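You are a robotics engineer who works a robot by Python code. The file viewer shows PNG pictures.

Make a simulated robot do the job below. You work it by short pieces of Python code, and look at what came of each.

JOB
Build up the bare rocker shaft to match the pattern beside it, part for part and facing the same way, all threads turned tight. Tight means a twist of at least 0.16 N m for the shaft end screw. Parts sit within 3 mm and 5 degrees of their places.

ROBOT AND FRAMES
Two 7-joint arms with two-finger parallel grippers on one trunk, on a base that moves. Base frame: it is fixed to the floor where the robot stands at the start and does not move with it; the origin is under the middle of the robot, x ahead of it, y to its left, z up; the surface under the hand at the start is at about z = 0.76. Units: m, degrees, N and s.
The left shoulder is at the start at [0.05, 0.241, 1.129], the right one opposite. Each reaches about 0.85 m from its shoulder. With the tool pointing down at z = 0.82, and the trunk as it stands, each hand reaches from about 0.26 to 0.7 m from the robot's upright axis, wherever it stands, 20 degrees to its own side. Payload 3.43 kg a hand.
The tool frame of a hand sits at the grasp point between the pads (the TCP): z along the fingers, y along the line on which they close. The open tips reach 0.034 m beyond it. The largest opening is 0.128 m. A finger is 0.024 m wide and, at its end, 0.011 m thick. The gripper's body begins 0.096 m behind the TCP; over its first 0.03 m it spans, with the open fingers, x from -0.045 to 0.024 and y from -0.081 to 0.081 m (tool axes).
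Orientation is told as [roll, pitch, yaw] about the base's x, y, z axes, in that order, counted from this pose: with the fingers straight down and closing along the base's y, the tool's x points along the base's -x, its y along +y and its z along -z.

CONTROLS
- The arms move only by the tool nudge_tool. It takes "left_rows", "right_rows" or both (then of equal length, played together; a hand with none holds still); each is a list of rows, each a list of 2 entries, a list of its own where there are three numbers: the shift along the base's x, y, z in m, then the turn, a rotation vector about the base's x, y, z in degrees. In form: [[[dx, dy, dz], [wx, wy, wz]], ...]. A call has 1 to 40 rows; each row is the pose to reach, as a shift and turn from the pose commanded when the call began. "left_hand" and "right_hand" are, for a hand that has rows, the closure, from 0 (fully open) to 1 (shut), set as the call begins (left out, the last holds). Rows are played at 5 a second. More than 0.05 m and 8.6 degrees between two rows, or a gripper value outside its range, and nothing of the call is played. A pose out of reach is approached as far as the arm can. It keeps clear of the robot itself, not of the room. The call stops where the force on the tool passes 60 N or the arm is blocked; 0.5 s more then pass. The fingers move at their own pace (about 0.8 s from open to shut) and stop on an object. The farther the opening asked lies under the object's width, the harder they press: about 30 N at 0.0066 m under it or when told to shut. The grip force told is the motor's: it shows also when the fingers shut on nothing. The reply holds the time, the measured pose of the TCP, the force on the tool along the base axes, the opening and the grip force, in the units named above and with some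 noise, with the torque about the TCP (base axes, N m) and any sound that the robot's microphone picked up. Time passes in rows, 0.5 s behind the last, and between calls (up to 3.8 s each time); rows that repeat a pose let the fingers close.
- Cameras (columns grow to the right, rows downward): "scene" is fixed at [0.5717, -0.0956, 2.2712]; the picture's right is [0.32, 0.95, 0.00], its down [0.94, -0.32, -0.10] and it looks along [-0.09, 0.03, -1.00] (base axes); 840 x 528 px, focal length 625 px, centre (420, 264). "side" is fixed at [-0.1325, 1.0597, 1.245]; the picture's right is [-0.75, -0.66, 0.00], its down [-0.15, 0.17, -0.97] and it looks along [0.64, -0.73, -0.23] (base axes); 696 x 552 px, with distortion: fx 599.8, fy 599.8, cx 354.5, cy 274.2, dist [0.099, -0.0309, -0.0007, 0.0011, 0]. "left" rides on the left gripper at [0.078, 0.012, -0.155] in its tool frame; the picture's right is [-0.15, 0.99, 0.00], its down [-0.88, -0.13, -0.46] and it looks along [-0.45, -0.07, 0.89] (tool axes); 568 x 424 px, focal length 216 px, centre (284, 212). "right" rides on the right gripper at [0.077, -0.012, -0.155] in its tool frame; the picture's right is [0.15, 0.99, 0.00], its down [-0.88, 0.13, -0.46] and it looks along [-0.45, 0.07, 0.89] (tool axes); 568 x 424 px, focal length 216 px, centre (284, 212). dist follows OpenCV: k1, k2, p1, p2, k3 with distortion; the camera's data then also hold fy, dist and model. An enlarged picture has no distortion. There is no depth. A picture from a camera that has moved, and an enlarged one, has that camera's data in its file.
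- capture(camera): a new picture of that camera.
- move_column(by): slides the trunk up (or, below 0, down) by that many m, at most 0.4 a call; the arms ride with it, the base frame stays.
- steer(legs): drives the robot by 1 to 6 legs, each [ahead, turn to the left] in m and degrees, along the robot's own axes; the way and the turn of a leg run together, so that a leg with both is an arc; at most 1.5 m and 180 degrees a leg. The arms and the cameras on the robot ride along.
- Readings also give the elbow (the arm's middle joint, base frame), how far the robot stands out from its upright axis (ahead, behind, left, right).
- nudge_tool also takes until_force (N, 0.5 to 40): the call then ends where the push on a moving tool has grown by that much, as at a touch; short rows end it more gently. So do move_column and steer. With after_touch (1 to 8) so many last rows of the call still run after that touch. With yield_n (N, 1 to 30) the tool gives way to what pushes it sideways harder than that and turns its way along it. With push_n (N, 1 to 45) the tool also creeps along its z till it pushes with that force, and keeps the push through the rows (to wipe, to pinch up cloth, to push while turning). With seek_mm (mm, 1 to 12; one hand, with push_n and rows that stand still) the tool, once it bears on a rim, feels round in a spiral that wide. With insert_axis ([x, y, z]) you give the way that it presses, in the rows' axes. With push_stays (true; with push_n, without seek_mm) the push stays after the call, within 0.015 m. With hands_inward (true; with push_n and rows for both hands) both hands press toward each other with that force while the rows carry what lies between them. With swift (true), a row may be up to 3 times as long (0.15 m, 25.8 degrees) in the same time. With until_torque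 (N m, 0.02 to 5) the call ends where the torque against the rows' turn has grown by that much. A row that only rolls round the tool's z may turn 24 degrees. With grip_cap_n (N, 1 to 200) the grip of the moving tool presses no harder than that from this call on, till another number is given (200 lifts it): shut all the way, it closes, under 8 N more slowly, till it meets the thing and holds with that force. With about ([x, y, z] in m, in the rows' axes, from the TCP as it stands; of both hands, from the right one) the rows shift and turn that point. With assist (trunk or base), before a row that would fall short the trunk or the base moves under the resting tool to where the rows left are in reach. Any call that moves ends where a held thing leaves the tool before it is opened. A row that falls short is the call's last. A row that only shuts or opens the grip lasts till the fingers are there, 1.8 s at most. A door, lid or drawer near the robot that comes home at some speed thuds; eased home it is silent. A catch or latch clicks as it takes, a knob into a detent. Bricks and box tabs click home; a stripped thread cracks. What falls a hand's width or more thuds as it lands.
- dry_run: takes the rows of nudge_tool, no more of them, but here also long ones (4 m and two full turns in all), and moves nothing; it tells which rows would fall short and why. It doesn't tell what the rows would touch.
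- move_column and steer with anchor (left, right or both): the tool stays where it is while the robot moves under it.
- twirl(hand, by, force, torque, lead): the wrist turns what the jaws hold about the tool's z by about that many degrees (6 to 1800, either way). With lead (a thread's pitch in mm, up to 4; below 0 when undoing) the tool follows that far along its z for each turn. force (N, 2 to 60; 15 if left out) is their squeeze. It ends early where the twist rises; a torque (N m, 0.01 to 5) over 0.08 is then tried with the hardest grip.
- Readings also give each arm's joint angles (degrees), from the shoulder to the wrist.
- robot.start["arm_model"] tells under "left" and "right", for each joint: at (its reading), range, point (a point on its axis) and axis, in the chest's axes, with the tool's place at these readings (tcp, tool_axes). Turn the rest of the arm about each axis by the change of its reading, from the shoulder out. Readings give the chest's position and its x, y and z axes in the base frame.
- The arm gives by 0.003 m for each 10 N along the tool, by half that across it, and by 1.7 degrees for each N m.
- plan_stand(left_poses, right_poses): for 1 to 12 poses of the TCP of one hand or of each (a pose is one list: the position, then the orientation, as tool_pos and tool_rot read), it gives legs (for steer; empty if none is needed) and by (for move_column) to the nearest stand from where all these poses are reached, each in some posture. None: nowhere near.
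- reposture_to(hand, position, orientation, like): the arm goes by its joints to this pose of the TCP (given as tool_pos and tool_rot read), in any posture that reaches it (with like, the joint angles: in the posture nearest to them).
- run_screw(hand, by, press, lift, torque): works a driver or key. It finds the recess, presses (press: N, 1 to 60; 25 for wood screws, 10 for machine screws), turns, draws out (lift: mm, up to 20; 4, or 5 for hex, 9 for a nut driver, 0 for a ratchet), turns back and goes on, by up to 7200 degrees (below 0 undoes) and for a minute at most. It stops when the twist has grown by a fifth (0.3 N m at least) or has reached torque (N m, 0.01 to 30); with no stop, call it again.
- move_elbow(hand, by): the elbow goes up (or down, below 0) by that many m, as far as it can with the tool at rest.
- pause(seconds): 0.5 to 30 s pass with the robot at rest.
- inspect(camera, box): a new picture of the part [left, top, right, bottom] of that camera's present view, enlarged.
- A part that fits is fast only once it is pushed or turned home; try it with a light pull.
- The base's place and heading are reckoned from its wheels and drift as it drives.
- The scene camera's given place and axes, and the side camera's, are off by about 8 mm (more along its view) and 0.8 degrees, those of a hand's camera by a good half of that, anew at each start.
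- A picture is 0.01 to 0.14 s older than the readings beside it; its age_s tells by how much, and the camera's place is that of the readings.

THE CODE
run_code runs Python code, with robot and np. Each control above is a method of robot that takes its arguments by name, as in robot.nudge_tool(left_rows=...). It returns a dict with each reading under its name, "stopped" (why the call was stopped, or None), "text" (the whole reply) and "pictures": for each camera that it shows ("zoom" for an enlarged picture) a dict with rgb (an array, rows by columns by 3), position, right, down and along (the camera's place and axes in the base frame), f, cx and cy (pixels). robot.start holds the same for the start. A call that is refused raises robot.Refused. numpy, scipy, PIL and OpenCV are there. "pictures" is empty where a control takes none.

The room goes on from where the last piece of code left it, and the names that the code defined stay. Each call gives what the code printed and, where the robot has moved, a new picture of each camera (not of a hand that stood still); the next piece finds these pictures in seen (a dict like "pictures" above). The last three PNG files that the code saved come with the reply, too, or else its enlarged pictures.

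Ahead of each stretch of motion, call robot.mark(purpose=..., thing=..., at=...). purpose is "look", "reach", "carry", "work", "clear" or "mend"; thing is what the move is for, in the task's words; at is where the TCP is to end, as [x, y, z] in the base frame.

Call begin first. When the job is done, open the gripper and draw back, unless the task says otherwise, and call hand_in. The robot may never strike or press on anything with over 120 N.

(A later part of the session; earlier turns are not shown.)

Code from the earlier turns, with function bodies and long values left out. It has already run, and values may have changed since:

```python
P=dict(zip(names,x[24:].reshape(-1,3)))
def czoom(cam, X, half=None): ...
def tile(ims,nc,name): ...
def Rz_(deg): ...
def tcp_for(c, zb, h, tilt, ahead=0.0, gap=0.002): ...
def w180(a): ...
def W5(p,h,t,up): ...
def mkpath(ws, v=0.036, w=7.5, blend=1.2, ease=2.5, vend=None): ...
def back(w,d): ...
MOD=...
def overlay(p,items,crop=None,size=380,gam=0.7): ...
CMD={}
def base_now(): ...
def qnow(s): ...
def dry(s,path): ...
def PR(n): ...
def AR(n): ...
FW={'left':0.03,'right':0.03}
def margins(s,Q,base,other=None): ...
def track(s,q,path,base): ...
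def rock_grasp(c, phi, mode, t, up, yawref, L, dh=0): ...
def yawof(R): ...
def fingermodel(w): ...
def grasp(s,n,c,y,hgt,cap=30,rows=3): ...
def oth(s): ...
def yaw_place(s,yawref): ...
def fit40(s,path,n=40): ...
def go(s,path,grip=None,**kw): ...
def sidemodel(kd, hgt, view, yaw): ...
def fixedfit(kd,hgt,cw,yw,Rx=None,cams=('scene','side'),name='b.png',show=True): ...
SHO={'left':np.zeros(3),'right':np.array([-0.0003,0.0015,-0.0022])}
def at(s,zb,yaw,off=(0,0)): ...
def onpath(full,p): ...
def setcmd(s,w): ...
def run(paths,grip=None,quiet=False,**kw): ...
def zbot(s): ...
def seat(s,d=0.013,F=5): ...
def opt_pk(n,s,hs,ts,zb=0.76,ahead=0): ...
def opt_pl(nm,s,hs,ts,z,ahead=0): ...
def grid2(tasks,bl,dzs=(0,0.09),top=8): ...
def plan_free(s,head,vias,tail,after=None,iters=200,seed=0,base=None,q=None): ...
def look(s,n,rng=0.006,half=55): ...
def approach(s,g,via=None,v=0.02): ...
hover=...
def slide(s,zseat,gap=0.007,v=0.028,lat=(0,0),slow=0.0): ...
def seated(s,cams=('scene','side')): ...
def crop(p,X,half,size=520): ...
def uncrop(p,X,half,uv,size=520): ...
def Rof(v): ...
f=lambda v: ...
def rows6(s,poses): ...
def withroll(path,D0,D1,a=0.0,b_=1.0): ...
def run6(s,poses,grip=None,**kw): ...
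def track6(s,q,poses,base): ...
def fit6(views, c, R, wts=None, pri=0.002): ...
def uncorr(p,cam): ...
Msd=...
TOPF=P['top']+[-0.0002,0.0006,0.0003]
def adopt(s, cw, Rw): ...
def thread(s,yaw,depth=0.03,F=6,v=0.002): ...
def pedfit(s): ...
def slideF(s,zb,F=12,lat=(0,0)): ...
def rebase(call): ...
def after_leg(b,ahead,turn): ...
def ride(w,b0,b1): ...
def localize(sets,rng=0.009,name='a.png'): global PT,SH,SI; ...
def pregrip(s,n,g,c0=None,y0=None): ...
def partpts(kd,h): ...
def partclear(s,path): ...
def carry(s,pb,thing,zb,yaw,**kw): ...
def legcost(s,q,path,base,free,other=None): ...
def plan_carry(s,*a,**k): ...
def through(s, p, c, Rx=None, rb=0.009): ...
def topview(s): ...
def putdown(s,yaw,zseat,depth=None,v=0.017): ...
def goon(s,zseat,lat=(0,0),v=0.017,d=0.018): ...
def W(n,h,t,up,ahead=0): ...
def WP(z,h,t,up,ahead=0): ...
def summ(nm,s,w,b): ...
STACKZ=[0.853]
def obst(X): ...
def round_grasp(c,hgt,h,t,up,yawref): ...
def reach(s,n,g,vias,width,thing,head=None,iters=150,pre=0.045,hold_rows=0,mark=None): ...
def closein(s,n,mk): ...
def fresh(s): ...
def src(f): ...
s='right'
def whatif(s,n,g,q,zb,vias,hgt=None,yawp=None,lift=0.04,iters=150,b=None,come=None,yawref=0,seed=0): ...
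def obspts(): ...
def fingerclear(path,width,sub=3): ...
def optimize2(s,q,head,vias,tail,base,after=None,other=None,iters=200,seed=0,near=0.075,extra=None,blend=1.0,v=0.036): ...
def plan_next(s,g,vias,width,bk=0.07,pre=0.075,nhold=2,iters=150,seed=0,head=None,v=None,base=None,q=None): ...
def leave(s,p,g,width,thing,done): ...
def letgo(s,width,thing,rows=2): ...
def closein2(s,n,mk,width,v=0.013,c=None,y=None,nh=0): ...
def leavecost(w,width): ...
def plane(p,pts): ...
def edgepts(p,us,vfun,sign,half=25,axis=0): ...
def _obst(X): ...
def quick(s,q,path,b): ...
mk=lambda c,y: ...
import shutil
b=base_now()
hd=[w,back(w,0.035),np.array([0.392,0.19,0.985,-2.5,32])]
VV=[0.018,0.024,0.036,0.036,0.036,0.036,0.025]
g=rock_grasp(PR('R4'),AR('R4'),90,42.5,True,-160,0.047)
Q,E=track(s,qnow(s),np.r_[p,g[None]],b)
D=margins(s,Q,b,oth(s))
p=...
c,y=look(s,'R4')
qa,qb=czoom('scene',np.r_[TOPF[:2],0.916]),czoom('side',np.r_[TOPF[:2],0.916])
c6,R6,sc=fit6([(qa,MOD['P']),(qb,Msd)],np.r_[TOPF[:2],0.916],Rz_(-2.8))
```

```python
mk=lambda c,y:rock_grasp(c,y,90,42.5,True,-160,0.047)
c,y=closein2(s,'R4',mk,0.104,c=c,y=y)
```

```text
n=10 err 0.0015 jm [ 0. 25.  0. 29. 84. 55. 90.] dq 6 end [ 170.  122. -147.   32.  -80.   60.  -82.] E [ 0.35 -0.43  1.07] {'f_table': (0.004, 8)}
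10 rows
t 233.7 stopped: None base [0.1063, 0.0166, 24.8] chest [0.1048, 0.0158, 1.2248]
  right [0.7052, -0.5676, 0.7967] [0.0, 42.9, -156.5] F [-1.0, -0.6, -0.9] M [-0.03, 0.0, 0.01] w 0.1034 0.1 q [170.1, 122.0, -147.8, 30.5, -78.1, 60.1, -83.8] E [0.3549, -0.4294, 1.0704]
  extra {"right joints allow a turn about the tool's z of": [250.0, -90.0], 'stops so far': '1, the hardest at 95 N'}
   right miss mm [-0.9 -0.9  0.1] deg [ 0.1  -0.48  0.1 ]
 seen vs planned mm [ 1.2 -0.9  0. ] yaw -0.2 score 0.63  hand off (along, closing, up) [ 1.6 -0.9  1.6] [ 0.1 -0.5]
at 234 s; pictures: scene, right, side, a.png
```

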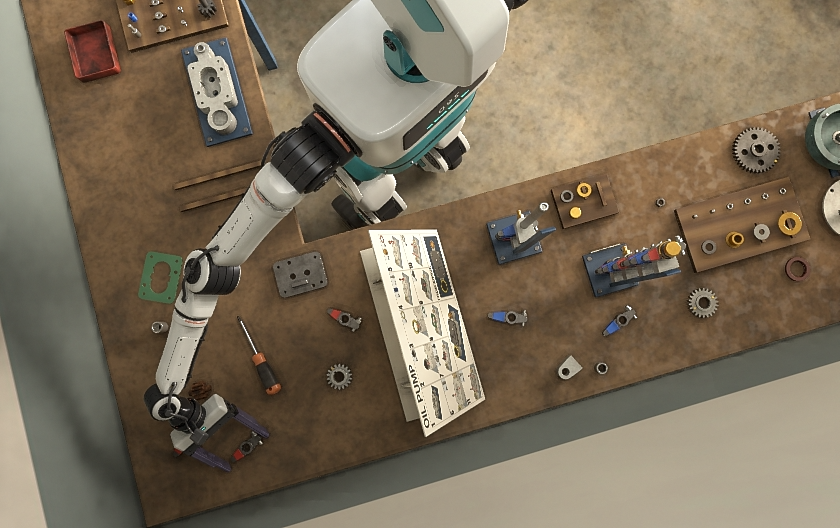

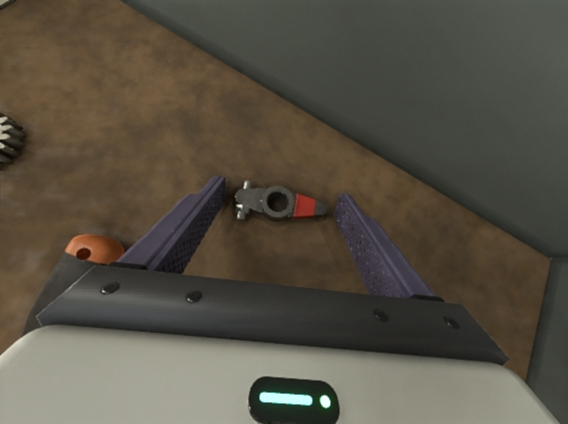

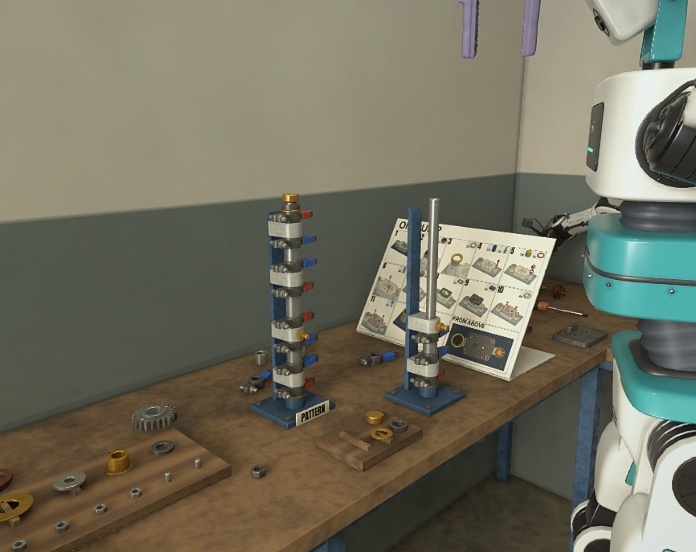

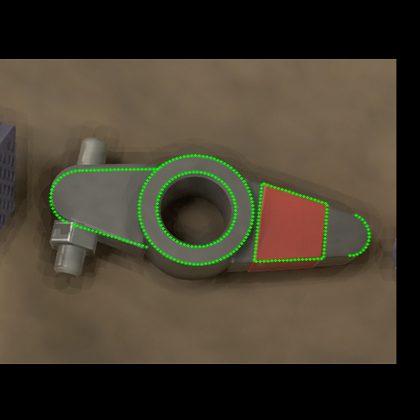

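```python
grasp(s,'R4',c,y,0.018,cap=200)
FW[s]=0.048;yaw=yaw_place(s,-180);print(yaw)
pb,bot=plan_carry(s,yaw,0.917,[[0.65,-0.42,1.03,-165,-34],[0.62,-0.10,1.175,-172,-30]],iters=0);partclear(s,pb)
Q,E=track(s,qnow(s),pb,base_now());print(np.c_[pb.round(3),Q.round(0)][::2]);print(dry(s,np.r_[pb,mkpath([pb[-1],bot])]))
```

```text
t 235.1 stopped: None base [0.1063, 0.0166, 24.8] chest [0.1048, 0.0158, 1.2248]
  right [0.7056, -0.5676, 0.7937] [0.0, 42.9, -156.5] F [0.2, -0.9, -0.4] M [0.0, 0.0, 0.01] w 0.0841 30.3 q [170.7, 122.0, -147.8, 30.0, -78.6, 60.3, -83.9] E [0.3598, -0.4307, 1.0688]
  extra {"right joints allow a turn about the tool's z of": [250.0, -90.0], 'stops so far': '1, the hardest at 95 N'}
   right miss mm [-0.5 -0.9 -1.3] deg [-0.01 -0.41  0.13]
 on closing moved mm [-0.6  0.5  0. ] turn 0.2 score 0.60
 cl mm [-0.2 -4.7 23.8] tau -42.87 dyaw -89.90
-182.4644903581546
 cost 14.5 [[0.65, -0.42, 1.03, -165.0, -34.0], [0.62, -0.1, 1.175, -172.0, -30.0]]
 n=31 err 0.0004 jm [ 2. 16.  0. 11. 63.  7. 39.] dq 13 end [127.  -7. -91. 105. -86. 107. 133.] E [ 0.45 -0.03  1.41] {'f_shaft': (0.028, 29), 'f_table': (0.01, 0), 'a_self': (0.043, 30), 'h_self': (0.041, 27)}
 n=9 err 0.0007 jm [44.  4. 30. 34. 59.  8. 19.] dq 4 end [ 106.  -19. -117.  107. -105.   92.  153.] E [0.46 0.04 1.3 ] {'h_shaft': (0.029, 8), 'f_shaft': (0.018, 1), 'f_post': (0.001, 8), 'a_self': (0.029, 8), 'h_self': (0.027, 7)}
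 lowest near the shaft 0.000
 part clearance {'shaft': (0.012, 30), 'post': (0.038, 30)}
[[   0.707   -0.565    0.804 -156.918  -42.411  168.     122.    -147.      34.     -79.      60.     -80.   ]
 [   0.7     -0.548    0.853 -157.847  -41.444  148.     122.    -136.      56.     -80.      57.     -63.   ]
 [   0.686   -0.511    0.91  -159.935  -39.271  131.     124.    -123.      78.     -86.      56.     -42.   ]
 [   0.669   -0.469    0.965 -162.268  -36.848  121.     126.    -112.      95.     -93.      61.     -24.   ]
 [   0.654   -0.423    1.017 -164.462  -34.672  117.     125.    -104.     108.     -98.      69.      -8.   ]
 [   0.645   -0.365    1.054 -166.166  -33.359  116.     122.     -99.     119.    -100.      76.       8.   ]
 [   0.639   -0.301    1.084 -167.606  -32.511  116.     115.     -96.     127.    -101.      82.      25.   ]
 [   0.633   -0.236    1.113 -169.024  -31.701  118.     103.     -93.     132.    -100.      88.      41.   ]
 [   0.626   -0.171    1.143 -170.451  -30.922  119.      89.     -91.     133.     -97.      94.      57.   ]
 [   0.614   -0.107    1.168 -172.063  -30.828  121.      74.     -90.     131.     -94.      98.      72.   ]
 [   0.585   -0.047    1.182 -174.233  -32.793  122.      59.     -89.     132.     -92.     101.      89.   ]
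 [   0.546    0.013    1.191 -176.671  -35.744  124.      43.     -88.     131.     -89.     104.     106.   ]
 [   0.508    0.072    1.2   -179.12   -38.757  126.      26.     -88.     125.     -87.     106.     119.   ]
 [   0.469    0.131    1.205 -181.329  -41.474  128.      10.     -88.     116.     -85.     108.     127.   ]
 [   0.438    0.18     1.19  -182.35   -42.729  127.      -3.     -90.     107.     -85.     108.     131.   ]
 [   0.428    0.195    1.177 -182.464  -42.87   127.      -7.     -91.     105.     -86.     107.     133.   ]]
every row is in reach
at 235 s; pictures: scene, right, side, a.png
```

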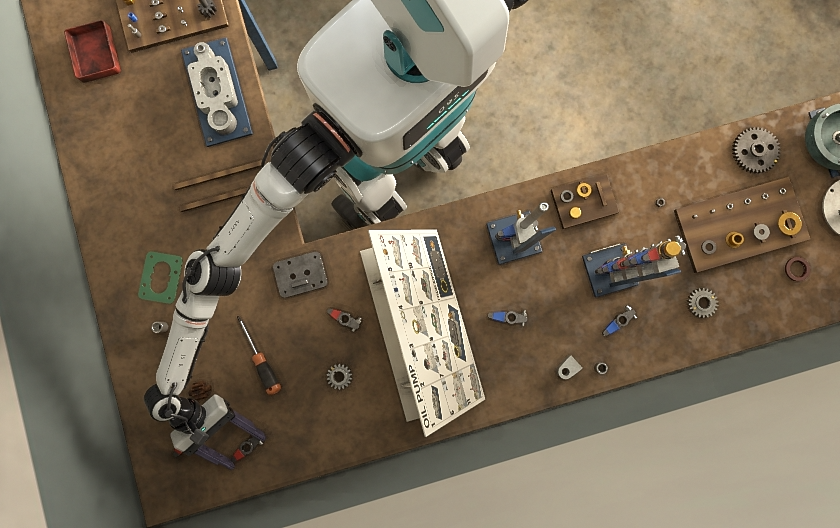

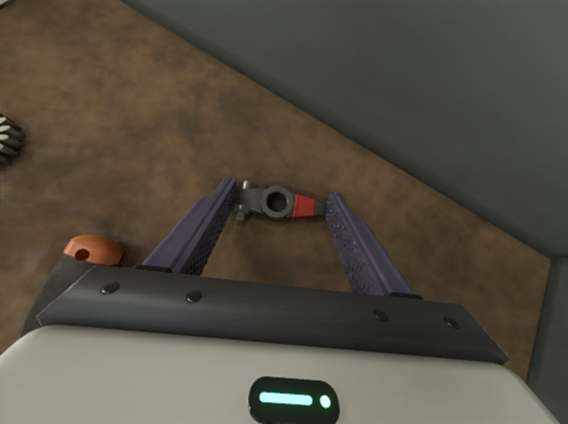

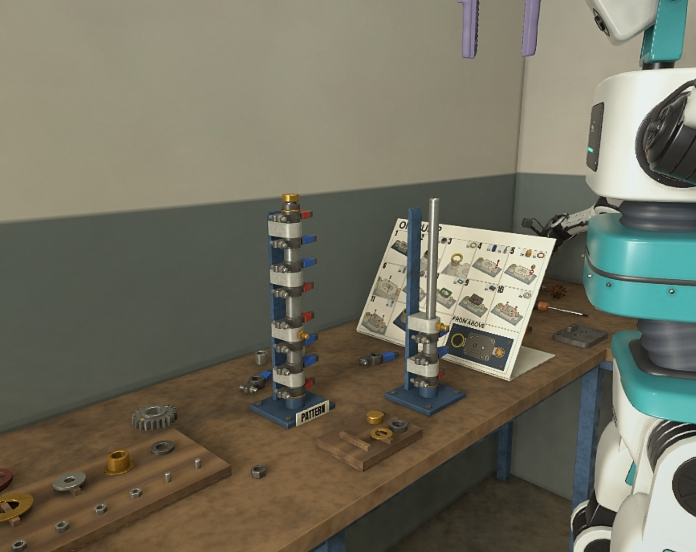

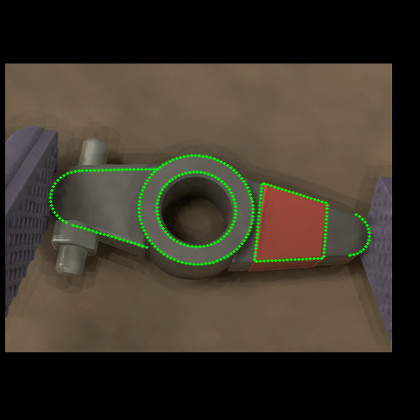

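```python
SHO[s]=np.array([-0.001,0.0003,0.0])
pb,bot=plan_carry(s,yaw,0.917,[[0.65,-0.42,1.03,-165,-34],[0.62,-0.10,1.175,-172,-30]],iters=0)
r=carry(s,pb,'red rocker',0.917,yaw)
o1,o2=hover(s);shutil.copy('a.png','b.png');print(topview(s))
```

```text
cost 14.0 [[0.65, -0.42, 1.03, -165.0, -34.0], [0.62, -0.1, 1.175, -172.0, -30.0]]
 n=31 err 0.0004 jm [ 2. 17.  0. 11. 63.  7. 39.] dq 13 end [127.  -6. -91. 105. -86. 107. 133.] E [ 0.45 -0.03  1.41] {'f_shaft': (0.029, 29), 'f_table': (0.01, 0), 'a_self': (0.043, 30), 'h_self': (0.042, 27)}
 n=9 err 0.0007 jm [44.  4. 30. 34. 59.  8. 19.] dq 4 end [ 106.  -19. -117.  106. -105.   92.  153.] E [0.46 0.04 1.3 ] {'h_shaft': (0.028, 8), 'f_shaft': (0.018, 1), 'f_post': (0.002, 8), 'a_self': (0.029, 8), 'h_self': (0.028, 7)}
 lowest near the shaft 0.000
 part clearance {'shaft': (0.013, 30), 'post': (0.038, 30)}
every row is in reach
t 241.8 stopped: None base [0.1063, 0.0166, 24.8] chest [0.1056, 0.015, 1.2217]
  right [0.4296, 0.1951, 1.1768] [0.5, 43.0, 177.9] F [-0.6, -0.8, -1.8] M [0.03, 0.02, -0.01] w 0.0841 29.7 q [137.6, -7.5, -98.2, 104.4, -78.1, 96.3, 130.9] E [0.417, -0.0398, 1.4458]
  extra {"right joints allow a turn about the tool's z of": [40.0, -300.0], 'stops so far': '1, the hardest at 95 N'}
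   right miss mm [-0.3 -0.6 -1.2] deg [-0.16 -0.09  0.12]
 in hand: shift mm [0.1 0.  0. ] turn -0.2 score 0.51 lean deg [-0.09 -0.01]
 fixed cams: shift mm [-1.4  0.7  0.9] yaw -94.5 score 0.54  part - shaft top mm [-1.3  0.6 30.4]
 arm offset by fixed cams mm [ 0.4 -0.4 -0.9]  in-hand yaw (world) -92.9
 arm offset by hand cam mm [-6.3  2.3 -0.9] score 0.28
 in hand: shift mm [-0. -0. -0.] turn 0.0 score 0.51 lean deg [-0.09 -0.01]
 scene: part - shaft [-1.2  0.2 29.2] yaw -94.5 (hand -92.9) score 0.64 offset [ 0.2 -0.   0. ]
 hand: offset [0.1 0.4 0. ] score 0.47 54
(array([ 0.0002, -0.    ,  0.    ]), array([0.0001, 0.0004, 0.    ]), np.float64(-1.6248664469979446))
at 242 s; pictures: scene, right, side, b.png, a.png
```

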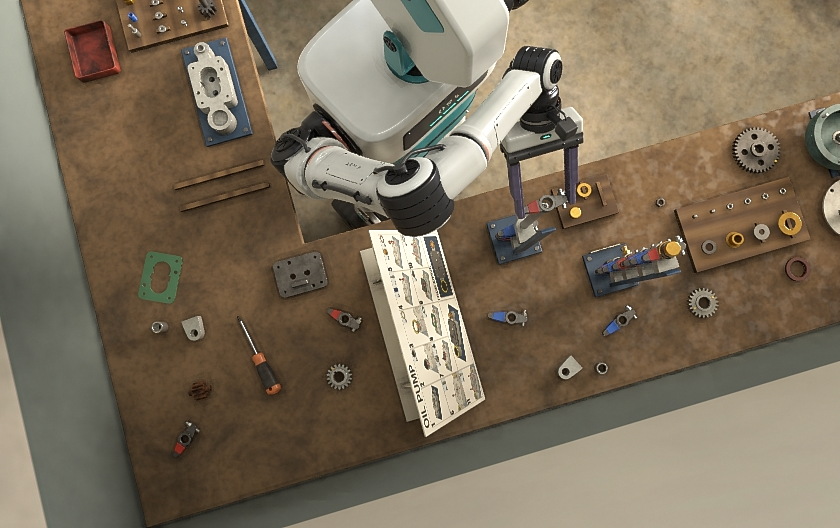

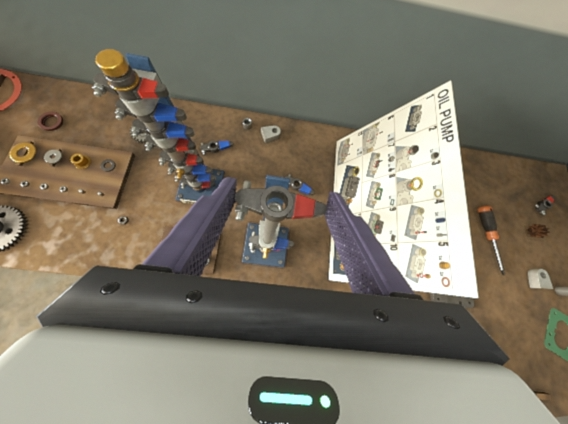

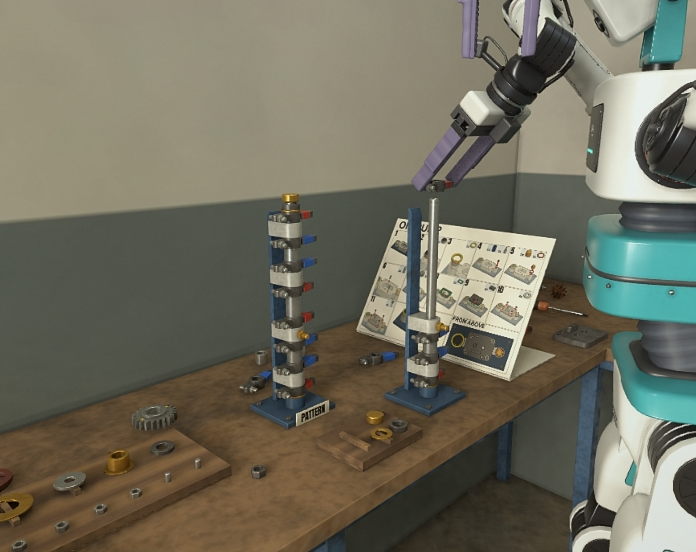

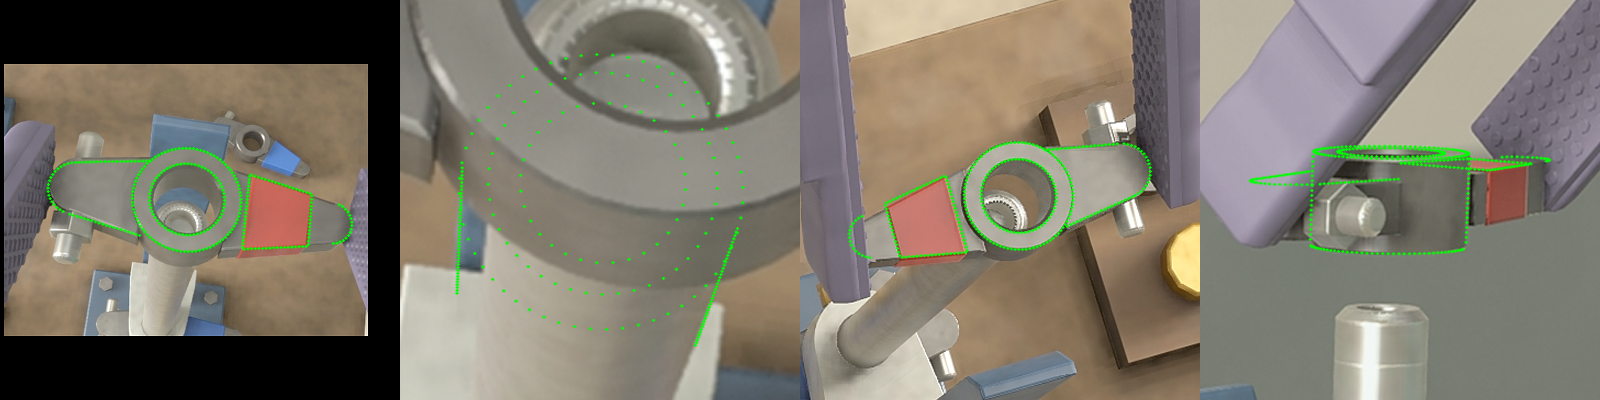

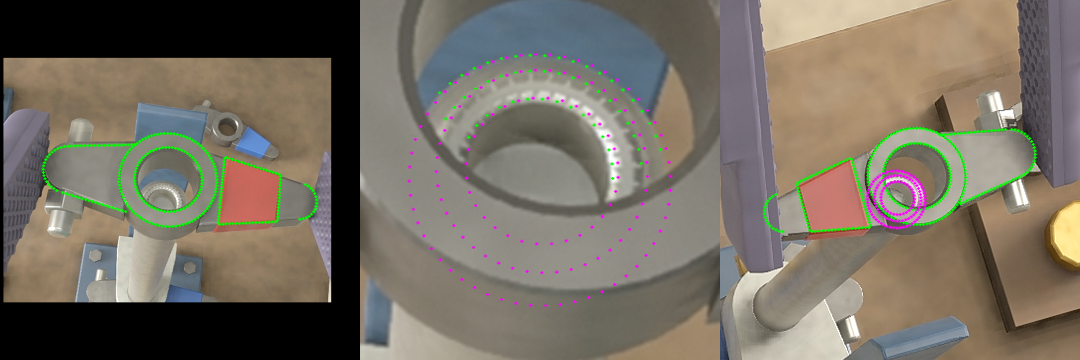

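```python
SHO[s]=np.array([-0.0001,-0.0002,-0.0009]);yaw=yaw_place(s,-180)+1.4;print(yaw)
r=putdown(s,yaw,0.917)
seated(s)
```

```text
-180.89341819061542
t 244.9 stopped: stopped in row 13 (right hand): the force on the tool changed by as much as was asked; the commanded pose now lies on the row's line, as far along as the tool got base [0.1063, 0.0166, 24.8] chest [0.1057, 0.0155, 1.2217]
  right [0.4302, 0.1954, 1.1529] [0.0, 43.0, 178.9] F [1.0, 1.9, -2.1] M [0.04, 0.04, 0.03] w 0.0841 29.4 q [136.0, -7.9, -100.0, 107.5, -80.5, 93.8, 133.7] E [0.4205, -0.037, 1.4389]
  extra {"right joints allow a turn about the tool's z of": [40.0, -300.0], 'stops so far': '1, the hardest at 95 N'}
   right miss mm [-0.5 -0.5 13.4] deg [ 0.1  -0.27 -0.05]
 bottom - shaft top mm [ -0.1   0.1 -11.4] yaw -91.3
CHECK
 in hand: shift mm [0. 0. 0.] turn -0.0 score 0.49 lean deg [-0.18 -0.27]
 fixed cams: shift mm [-0.1  0.1 -0.2] yaw -93.0 score 0.48  part - shaft top mm [-0.2  0.2  6.5]
 top z (world) 1.1347
at 245 s; pictures: scene, right, side, a.png
```

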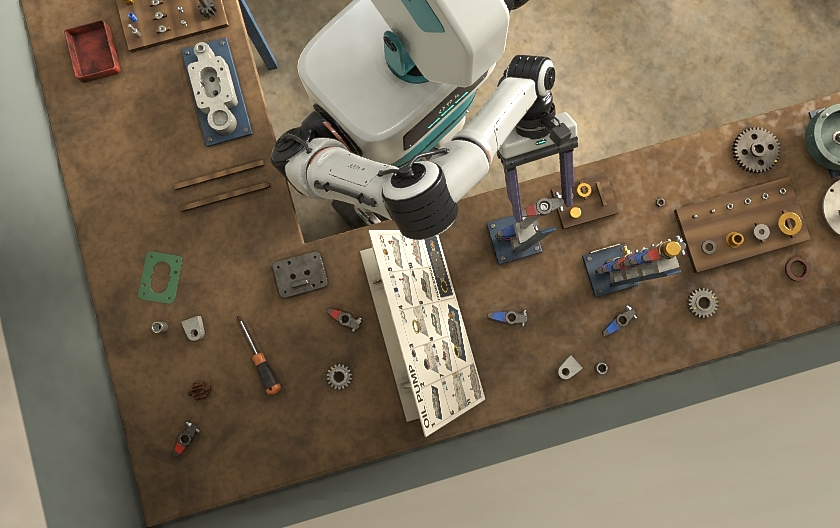

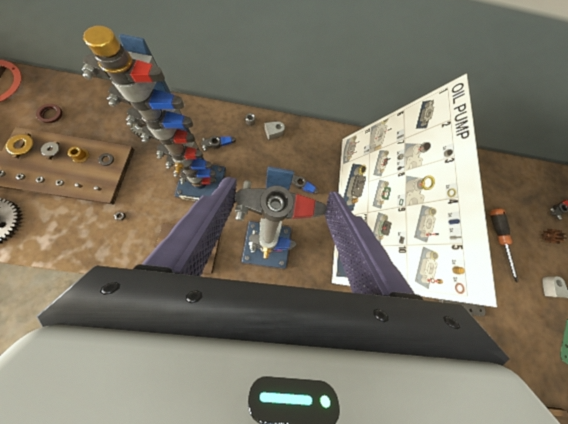

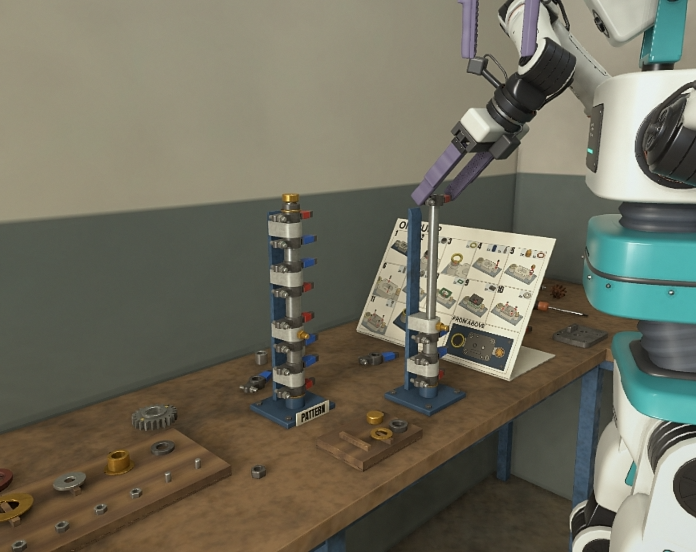

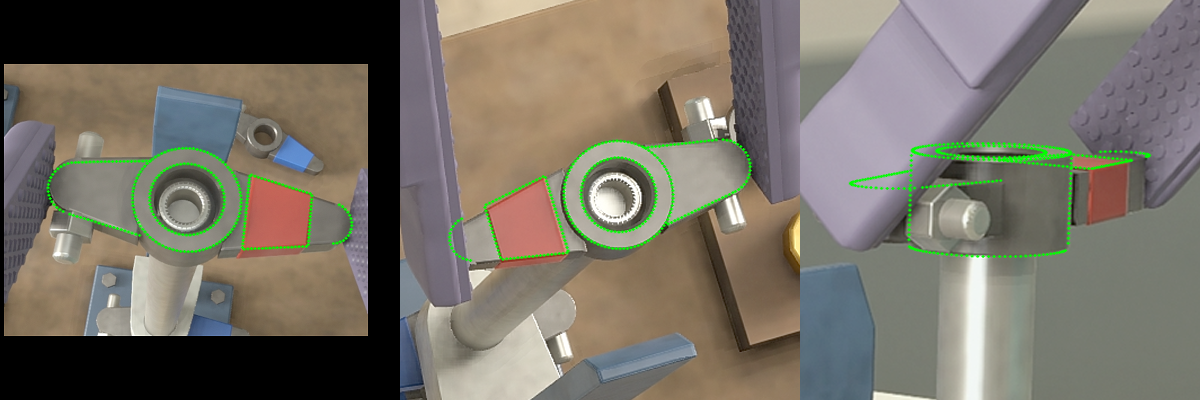

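```python
r=goon(s,0.917,lat=(0.0003,0.0006))
seated(s)
```

```text
t 246.5 stopped: None base [0.1063, 0.0166, 24.8] chest [0.1056, 0.0154, 1.2217]
  right [0.4299, 0.196, 1.1373] [0.4, 43.0, 179.3] F [0.5, 2.5, 0.0] M [0.09, 0.0, 0.03] w 0.0841 29.4 q [134.6, -9.0, -101.4, 108.1, -81.6, 92.7, 135.2] E [0.4228, -0.0277, 1.4335]
  extra {"right joints allow a turn about the tool's z of": [40.0, -300.0], 'stops so far': '1, the hardest at 95 N'}
   right miss mm [-0.2 -1.7  1.2] deg [-0.26 -0.29  0.06]
t 249.8 stopped: None base [0.1063, 0.0166, 24.8] chest [0.1059, 0.0147, 1.2246]
  right [0.4299, 0.1948, 0.9585] [0.4, 43.0, 179.3] F [-0.5, 1.1, -1.1] M [0.02, 0.02, 0.0] w 0.0841 30.3 q [104.7, -16.9, -115.6, 107.6, -106.8, 94.8, 151.1] E [0.4636, 0.0357, 1.2897]
  extra {"right joints allow a turn about the tool's z of": [30.0, 0.0], 'stops so far': '1, the hardest at 95 N'}
   right miss mm [-0.6 -0.5  1.7] deg [-0.24 -0.12 -0.03]
 bottom at 0.9226
t 251.3 stopped: stopped in row 5 (right hand): the force on the tool changed by as much as was asked; the commanded pose now lies on the row's line, as far along as the tool got base [0.1063, 0.0166, 24.8] chest [0.1058, 0.0146, 1.2246]
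  right [0.4306, 0.1953, 0.952] [0.3, 43.1, 179.2] F [0.7, -0.4, 1.4] M [0.03, -0.06, -0.02] w 0.0841 30.4 q [104.1, -17.4, -116.4, 107.3, -107.4, 94.5, 151.6] E [0.4637, 0.0341, 1.2889]
  extra {"right joints allow a turn about the tool's z of": [30.0, 0.0], 'stops so far': '1, the hardest at 95 N'}
   right miss mm [-0.7 -1.1  7.8] deg [-0.21 -0.26 -0.08]
 bottom at 0.9166 yaw -91.4
 in hand: shift mm [ 0.3 -0.1  0. ] turn -0.7 score 0.40 lean deg [-0.17  0.04]
 fixed cams: shift mm [-0.6  0.3 -0.2] yaw -93.1 score 0.25  part - shaft top mm [  -0.4    0.1 -194.3]
 top z (world) 0.9340
at 251 s; pictures: scene, right, side, a.png
```

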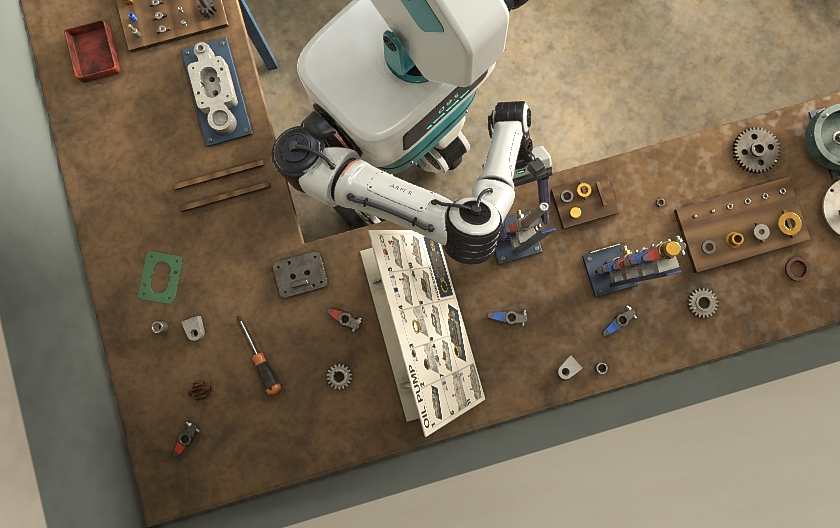

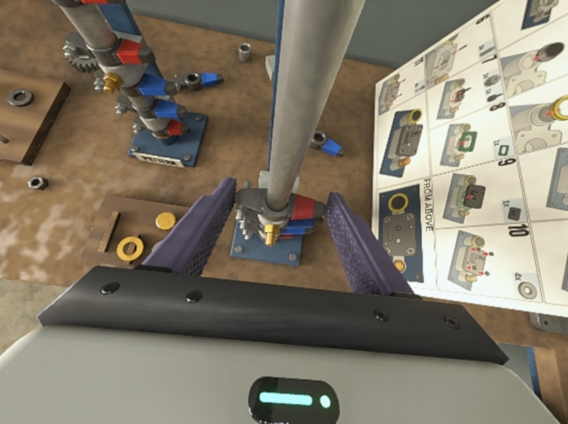

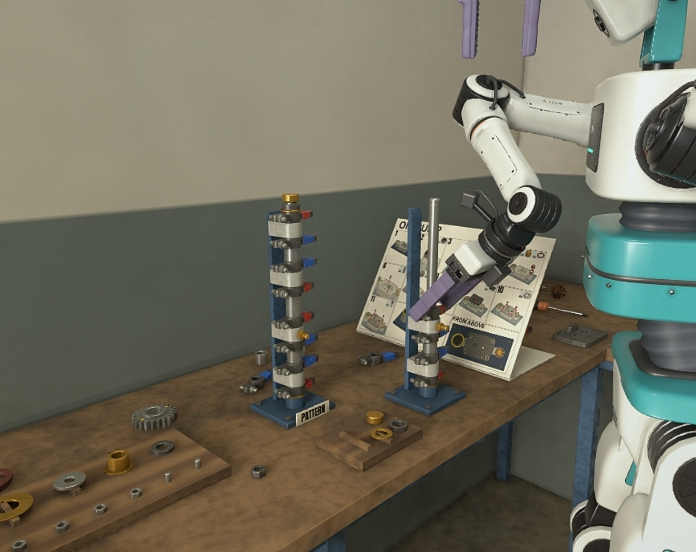

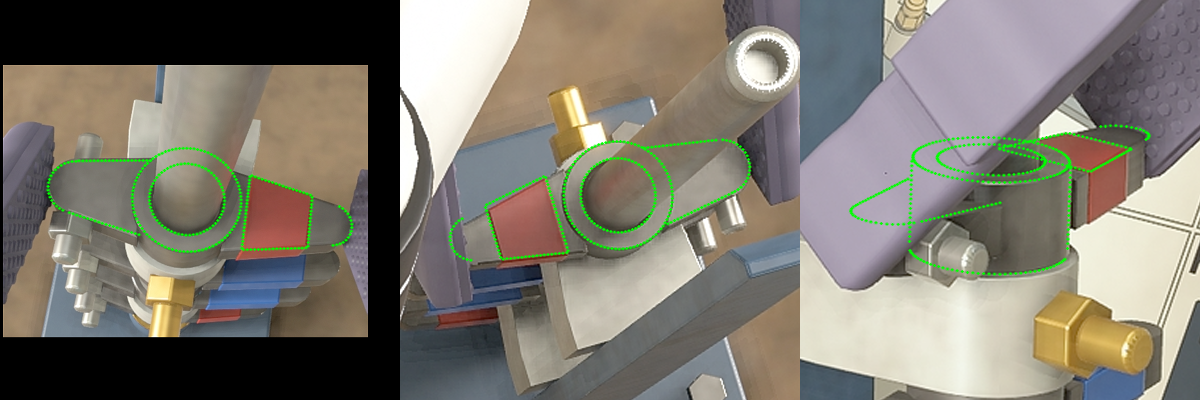

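```python
STACKZ[0]=0.935;b=base_now();w=CMD[s]['w'].copy();print(w,PR('SL'),P['SL'])
def spacer_grasp(c,hgt,h,t,up,yawref,gap=0.0025):
    w=W5(tcp_for(c,c[2]-hgt,h,t,ahead=-0.002,gap=gap),h,t,up);w[3]=yawref+w180(w[3]-yawref);return w
hd=[w,back(w,0.035),np.array([0.39,0.185,1.005,-181,-34])]
for h_ in(-30,-50,-70):
    g=spacer_grasp(PR('SL'),0.036,h_,41,True,-200,gap=0.008);summ('h%d'%h_,s,g,b)
    p=plan_next(s,g,[[0.41,0.07,1.05,-178,-20],[0.56,-0.12,1.16,-180,-15],[0.50,-0.48,1.03,(g[3]-180)/2,-22]],0.097,iters=0,head=hd,nhold=3,v=VV)
    print(len(p))
pp=np.r_[p,mkpath([p[-1],g])];Q,E=track(s,qnow(s),pp,b);print(np.c_[pp.round(3),Q.round(0)][::2])
```

```text
[   0.4303    0.1956    0.9522 -181.0132  -42.7762] [ 0.3846 -0.6664  0.7962] [ 0.3817 -0.6701  0.7948]
h-30 table 0.093 out+ 2.3 n2 [-43, 92, -83, 88, 124, 65, -144] | out- 2.3 n2 [-43, 92, -83, 88, -56, -65, 36] | in+ 3.2 n21 [-20, 9, 106, 88, -132, 74, -50]
 cost 372.0 [[0.41, 0.07, 1.05, -178.0, -20.0], [0.56, -0.12, 1.16, -180.0, -15.0], [0.5, -0.48, 1.03, -195.0, -22.0]]
 n=42 err 0.0963 jm [ 0.  0. 31.  4.  7.  0. 20.] dq 34 end [ 170.  147.  -47.   63. -154.   90.  -73.] E [ 0.28 -0.37  0.98] {'h_shaft': (0.029, 0), 'f_shaft': (0.011, 5), 'f_post': (-0.013, 0), 'f_table': (0.003, 41), 'f_wall': (0.037, 41), 'a_self': (0.019, 3), 'h_self': (0.011, 3)}
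 finger gap mm [ 36.  36.  36.  35.  35.  34.  33.  30.  28.  21.  17.  12.  12.  16.  28.  41.  54.  64.  75.  86. 100. 110. 122. 135. 148.]
40
h-50 table 0.093 out+ 2.2 n5 [-30, 98, -88, 98, 142, 54, -146] | out- 3.8 n5 [-5, 99, -109, 98, -39, -52, 30] | in+ 2.3 n20 [-43, 4, 77, 98, -140, 49, 3]
 cost 162.1 [[0.41, 0.07, 1.05, -178.0, -20.0], [0.56, -0.12, 1.16, -180.0, -15.0], [0.5, -0.48, 1.03, -205.0, -22.0]]
 n=42 err 0.0399 jm [50.  0. 10.  4.  0.  5. 20.] dq 53 end [  91.  147. -137.   97. -164.   20.   87.] E [ 0.1  -0.45  1.2 ] {'h_shaft': (0.029, 0), 'f_shaft': (0.011, 5), 'f_post': (-0.013, 0), 'f_table': (0.008, 41), 'a_self': (0.019, 3), 'h_self': (0.011, 3)}
 finger gap mm [ 36.  36.  36.  35.  35.  34.  33.  30.  28.  22.  18.  12.  12.  15.  25.  37.  51.  61.  71.  82.  95. 106. 117. 129. 142.]
40
h-70 table 0.093 out- 4.1 n5 [1, 103, -104, 103, -12, -42, 18]
 cost 64.0 [[0.41, 0.07, 1.05, -178.0, -20.0], [0.56, -0.12, 1.16, -180.0, -15.0], [0.5, -0.48, 1.03, -215.0, -22.0]]
 n=41 err 0.0075 jm [50.  0. 11.  4.  0.  4. 20.] dq 46 end [  98.  147. -136.  102. -164.   44.   98.] E [ 0.1  -0.45  1.17] {'h_shaft': (0.029, 0), 'f_shaft': (0.011, 5), 'f_post': (-0.013, 0), 'f_table': (0.008, 40), 'a_self': (0.019, 3), 'h_self': (0.011, 3)}
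 finger gap mm [ 36.  36.  36.  35.  35.  34.  33.  30.  28.  22.  17.  12.  12.  15.  26.  39.  52.  63.  72.  84.  97. 108. 119. 131. 144.]
39
[[   0.43     0.196    0.952 -181.013  -42.776  104.     -17.    -116.     107.    -108.      94.     151.   ]
 [   0.43     0.196    0.952 -181.013  -42.776  104.     -17.    -116.     107.    -108.      94.     151.   ]
 [   0.421    0.195    0.963 -181.011  -42.398  105.     -17.    -114.     108.    -106.      95.     152.   ]
 [   0.4      0.185    0.992 -180.869  -37.54   107.     -14.    -107.     112.    -101.      97.     151.   ]
 [   0.398    0.14     1.022 -179.824  -28.762  109.      -1.    -100.     123.     -95.      95.     147.   ]
 [   0.414    0.078    1.048 -178.515  -21.795  111.      16.     -95.     135.     -89.      93.     140.   ]
 [   0.446    0.024    1.077 -178.499  -18.846  113.      34.     -92.     140.     -84.      94.     128.   ]
 [   0.486   -0.026    1.106 -179.013  -17.467  116.      51.     -89.     139.     -80.      98.     112.   ]
 [   0.525   -0.077    1.134 -179.602  -16.163  118.      64.     -87.     135.     -78.     102.      96.   ]
 [   0.551   -0.132    1.149 -181.733  -15.547  120.      74.     -86.     132.     -78.     107.      84.   ]
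 [   0.547   -0.195    1.133 -187.314  -16.466  120.      88.     -87.     136.     -82.     109.      79.   ]
 [   0.537   -0.261    1.109 -193.687  -17.737  119.     103.     -87.     140.     -88.     111.      72.   ]
 [   0.526   -0.326    1.085 -200.071  -19.014  119.     118.     -88.     140.     -96.     110.      62.   ]
 [   0.515   -0.392    1.062 -206.459  -20.294  118.     130.     -89.     137.    -104.     107.      52.   ]
 [   0.501   -0.455    1.036 -213.188  -21.926  117.     140.     -90.     132.    -111.     101.      44.   ]
 [   0.469   -0.5      1.    -222.305  -26.016   71.     147.     -90.     131.    -109.      58.      61.   ]
 [   0.424   -0.532    0.957 -233.08   -31.815   41.     146.    -103.     134.    -146.      30.     112.   ]
 [   0.381   -0.564    0.913 -243.573  -37.511   59.     145.    -120.     131.    -162.      43.     121.   ]
 [   0.361   -0.594    0.873 -249.376  -40.661   76.     147.    -129.     124.    -164.      49.     114.   ]
 [   0.363   -0.606    0.858 -250.     -41.      81.     147.    -131.     120.    -164.      48.     111.   ]
 [   0.368   -0.621    0.839 -250.     -41.      87.     147.    -133.     114.    -164.      47.     107.   ]
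 [   0.378   -0.648    0.807 -250.     -41.      97.     147.    -136.     104.    -164.      44.     100.   ]]
at 251 s; pictures: none, as the robot has not moved
```

```python
qmid=Q[np.argmin(np.abs(pp[:,1]+0.13))];wmid=pp[np.argmin(np.abs(pp[:,1]+0.13))];print(wmid,qmid)
FW[s]=0.028
for up,t in((True,41),(False,35)):
  for h_ in(-90,-110,-130,-150,-170,170,150,30,0):
    g=spacer_grasp(PR('SL'),0.036,h_,t,up,-180 if up else -150,gap=0.008)
    if up and g[3]<-260: g2_=g.copy();g2_[3]+=360;G_=[g,g2_]
    else: G_=[g]
    for g in G_:
        via=np.r_[0.53,-0.47,1.03,(g[3]*0.6+wmid[3]*0.4),(g[4]*0.4+wmid[4]*0.4)]
        pa=mkpath([wmid,via,back(g,0.11),g]);a=quick(s,qmid,pa,b)
        print('up' if up else 'dn',h_,'yaw %.0f'%g[3],'| e%.3f jm%.0f %s %.3f dq%.0f'%a[1:],a[0].round(0))
```

```text
[   0.5513   -0.1315    1.1492 -181.7331  -15.5467] [119.5105  74.2362 -86.4642 131.8555 -77.9863 106.6913  84.0978]
up -90 yaw -270 | e0.001 jm0 f_board 0.068 dq10 [ 108.  144. -136.  101. -160.   65.  107.]
up -90 yaw 90 | e0.088 jm0 f_board 0.068 dq40 [ -32.  105.  -68.  101. -161.   35. -166.]
up -110 yaw -290 | e0.000 jm2 f_board 0.068 dq7 [ 115.  135. -138.   93. -152.   80.  119.]
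up -110 yaw 70 | e0.088 jm0 f_board 0.068 dq35 [ -66.  115.  -42.   94. -122.   20. -172.]
up -130 yaw -310 | e0.001 jm1 f_board 0.068 dq6 [ 116.  122. -144.   80. -134.   84.  134.]
up -130 yaw 50 | e0.097 jm0 f_board 0.068 dq37 [ -66.  116.  -43.   94. -103.   18. -172.]
up -150 yaw -330 | e0.001 jm0 f_board 0.069 dq13 [  82.   94. -147.   62.  -83.   66.  144.]
up -150 yaw 30 | e0.114 jm0 h_table 0.058 dq40 [ -56.  106.  -36.   91.  -95.   36. -172.]
up -170 yaw -350 | e0.001 jm0 f_board 0.069 dq18 [  51.   77. -146.   33.  -34.   72.  132.]
up -170 yaw 10 | e0.125 jm0 f_board 0.068 dq22 [  39.   98. -106.   82.  -91.   62. -172.]
up 170 yaw -10 | e0.136 jm0 f_board 0.068 dq15 [ 115.  111. -147.   68.  -96.   91. -172.]
up 150 yaw -30 | e0.125 jm0 h_wall 0.068 dq28 [ 129.  115. -147.   51.  -97.   99. -172.]
up 30 yaw -150 | e0.013 jm-1 h_wall -0.013 dq26 [ 139.  130.  -65.   13. -123.   94. -123.]
up 0 yaw -180 | e0.056 jm0 h_wall 0.066 dq23 [ 170.  147.  -46.   62. -154.  101.  -97.]
dn -90 yaw -90 | e0.001 jm1 f_board 0.067 dq13 [ 103.  141. -133.   99. -149.   60.  -76.]
dn -110 yaw -110 | e0.000 jm1 f_board 0.067 dq12 [ 101.  129. -135.   92. -137.   68.  -57.]
dn -130 yaw -130 | e0.000 jm1 f_board 0.067 dq11 [ 102.  119. -138.   81. -121.   73.  -46.]
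dn -150 yaw -150 | e0.000 jm0 f_board 0.067 dq10 [ 106.  109. -147.   65. -103.   76.  -39.]
dn -170 yaw -170 | e0.000 jm0 f_board 0.067 dq22 [  64.   86. -147.   44.  -44.   66.  -45.]
dn 170 yaw -190 | e0.012 jm-8 f_board 0.067 dq42 [  12.   69. -142.    3.   13.   89.  -48.]
dn 150 yaw -210 | e0.043 jm-8 h_wall 0.058 dq47 [   2.   70. -143.    3.   32.   95.  -35.]
dn 30 yaw -330 | e0.001 jm1 h_wall -0.006 dq10 [133. 136. -93.  28. -96.  89.  68.]
dn 0 yaw 0 | e0.043 jm0 f_board 0.068 dq46 [  80.  132. -147.   71. -164.  -34. -116.]
at 251 s; pictures: none, as the robot has not moved
```

```python
g=spacer_grasp(PR('SL'),0.036,-122,36,False,-150,gap=0.008)
hd=[w,back(w,0.04),np.array([0.385,0.18,1.01,-181,-33])]
p=plan_next(s,g,[[0.40,0.07,1.06,-176,-18],[0.56,-0.12,1.16,-160,-2],[0.54,-0.46,1.03,-135,18]],0.097,iters=0,head=hd,nhold=3,v=VV)
print(len(p),dry(s,np.r_[p,g[None]]))
pp=np.r_[p,mkpath([p[-1],g])];Q,E=track(s,qnow(s),pp,b);print(np.c_[pp.round(3),Q.round(0)][::2])
FW[s]=0.019
q,V=whatif(s,'SL',g,Q[-1],0.935,[[0.55,-0.45,1.03,-95,25],[0.60,-0.10,1.18,-30,20]],hgt=0.036,yawp=10,iters=100)
```

```text
cost 34.4 [[0.4, 0.07, 1.06, -176.0, -18.0], [0.56, -0.12, 1.16, -160.0, -2.0], [0.54, -0.46, 1.03, -135.0, 18.0]]
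 n=41 err 0.0039 jm [41.  5. 19.  6. 49.  0. 20.] dq 41 end [  67.  108. -128.   86. -112.   55.  -37.] E [ 0.31 -0.49  1.24] {'h_shaft': (0.029, 0), 'f_shaft': (0.019, 5), 'f_post': (-0.013, 0), 'f_table': (0.008, 40), 'a_self': (0.016, 3), 'h_self': (0.008, 3)}
 finger gap mm [ 36.  36.  36.  35.  35.  34.  34.  32.  31.  27.  24.  20.  20.  20.  25.  34.  45.  57.  69.  78.  89. 101. 111. 121. 132.]
39 right hand would fall short: row 23, 24, 25, 26, 27, 28, 29, 30, 31, 32, 33, 34, 35, 36, 37, 38, 39, 40 (row 23: joint 6 at its end (1 is at the shoulder); short by 0.006 m and 1.0 degrees; another posture of the arm reaches the last pose; with assist the robot looks for a place from which the rows are in reach)
[[   0.43     0.196    0.952 -181.013  -42.776  104.     -17.    -116.     107.    -108.      94.     151.   ]
 [   0.43     0.196    0.952 -181.013  -42.776  104.     -17.    -116.     107.    -108.      94.     151.   ]
 [   0.421    0.195    0.963 -181.012  -42.567  105.     -18.    -114.     108.    -106.      96.     152.   ]
 [   0.399    0.188    0.991 -180.906  -38.7    107.     -15.    -108.     112.    -101.      97.     151.   ]
 [   0.391    0.15     1.022 -179.588  -29.45   109.      -4.    -100.     121.     -95.      96.     148.   ]
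 [   0.4      0.091    1.051 -176.765  -21.032  110.      14.     -93.     133.     -88.      94.     140.   ]
 [   0.43     0.036    1.078 -173.075  -15.197  111.      33.     -88.     138.     -81.      94.     123.   ]
 [   0.471   -0.014    1.104 -168.924  -10.924  111.      50.     -85.     137.     -76.      97.     101.   ]
 [   0.512   -0.064    1.13  -164.744   -6.746  112.      62.     -82.     130.     -71.     102.      80.   ]
 [   0.548   -0.116    1.149 -160.477   -2.616  112.      70.     -81.     121.     -70.     109.      61.   ]
 [   0.556   -0.177    1.138 -155.848    1.313  110.      79.     -82.     119.     -71.     113.      45.   ]
 [   0.553   -0.242    1.114 -151.058    5.153  129.      89.    -105.     119.     -74.     115.      29.   ]
 [   0.549   -0.307    1.089 -146.262    8.99    83.      98.     -65.     116.     -79.     115.      11.   ]
 [   0.545   -0.372    1.064 -141.467   12.828   80.     105.     -69.     112.     -85.     112.      -6.   ]
 [   0.539   -0.436    1.037 -136.727   16.8     77.     109.     -74.     107.     -91.     108.     -21.   ]
 [   0.516   -0.488    1.002 -132.369   21.713   74.     113.     -81.     105.     -97.     102.     -31.   ]
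 [   0.482   -0.532    0.961 -128.287   27.295   71.     117.     -90.     106.    -103.      93.     -36.   ]
 [   0.447   -0.574    0.919 -124.376   32.71    67.     118.    -100.     104.    -110.      83.     -39.   ]
 [   0.422   -0.608    0.879 -122.232   35.679   66.     117.    -109.     100.    -114.      74.     -38.   ]
 [   0.414   -0.619    0.863 -122.      36.      66.     115.    -113.      98.    -115.      70.     -38.   ]
 [   0.407   -0.631    0.843 -122.      36.      66.     113.    -117.      94.    -114.      65.     -38.   ]
 [   0.393   -0.653    0.808 -122.      36.      67.     109.    -127.      87.    -113.      56.     -37.   ]]
 carry cost 13.7 [[0.555, -0.342, 1.011, -90.507, 12.706], [0.579, -0.15, 1.18, -48.997, 9.843]] yaw 10.0
 n=33 err 0.0006 jm [ 42.  25.  21.  18.  49.   0. 109.] dq 23 end [127.   2. -89. 109. -86.  99. -61.] E [ 0.47 -0.07  1.41] {'f_shaft': (0.019, 32), 'f_table': (0.013, 0), 'h_self': (0.037, 32)}
 n=9 err 0.0007 jm [ 44.  15.  34.  28.  56.  17. 112.] dq 4 end [ 109.   -8. -113.  115. -108.   86.  -40.] E [ 0.49 -0.    1.32] {'h_shaft': (0.021, 8), 'f_shaft': (-0.007, 6), 'f_post': (0.006, 8), 'h_self': (0.037, 1)}
 part clearance {'shaft': (0.012, 32), 'post': (0.038, 32)}
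at 251 s; pictures: scene, side
```

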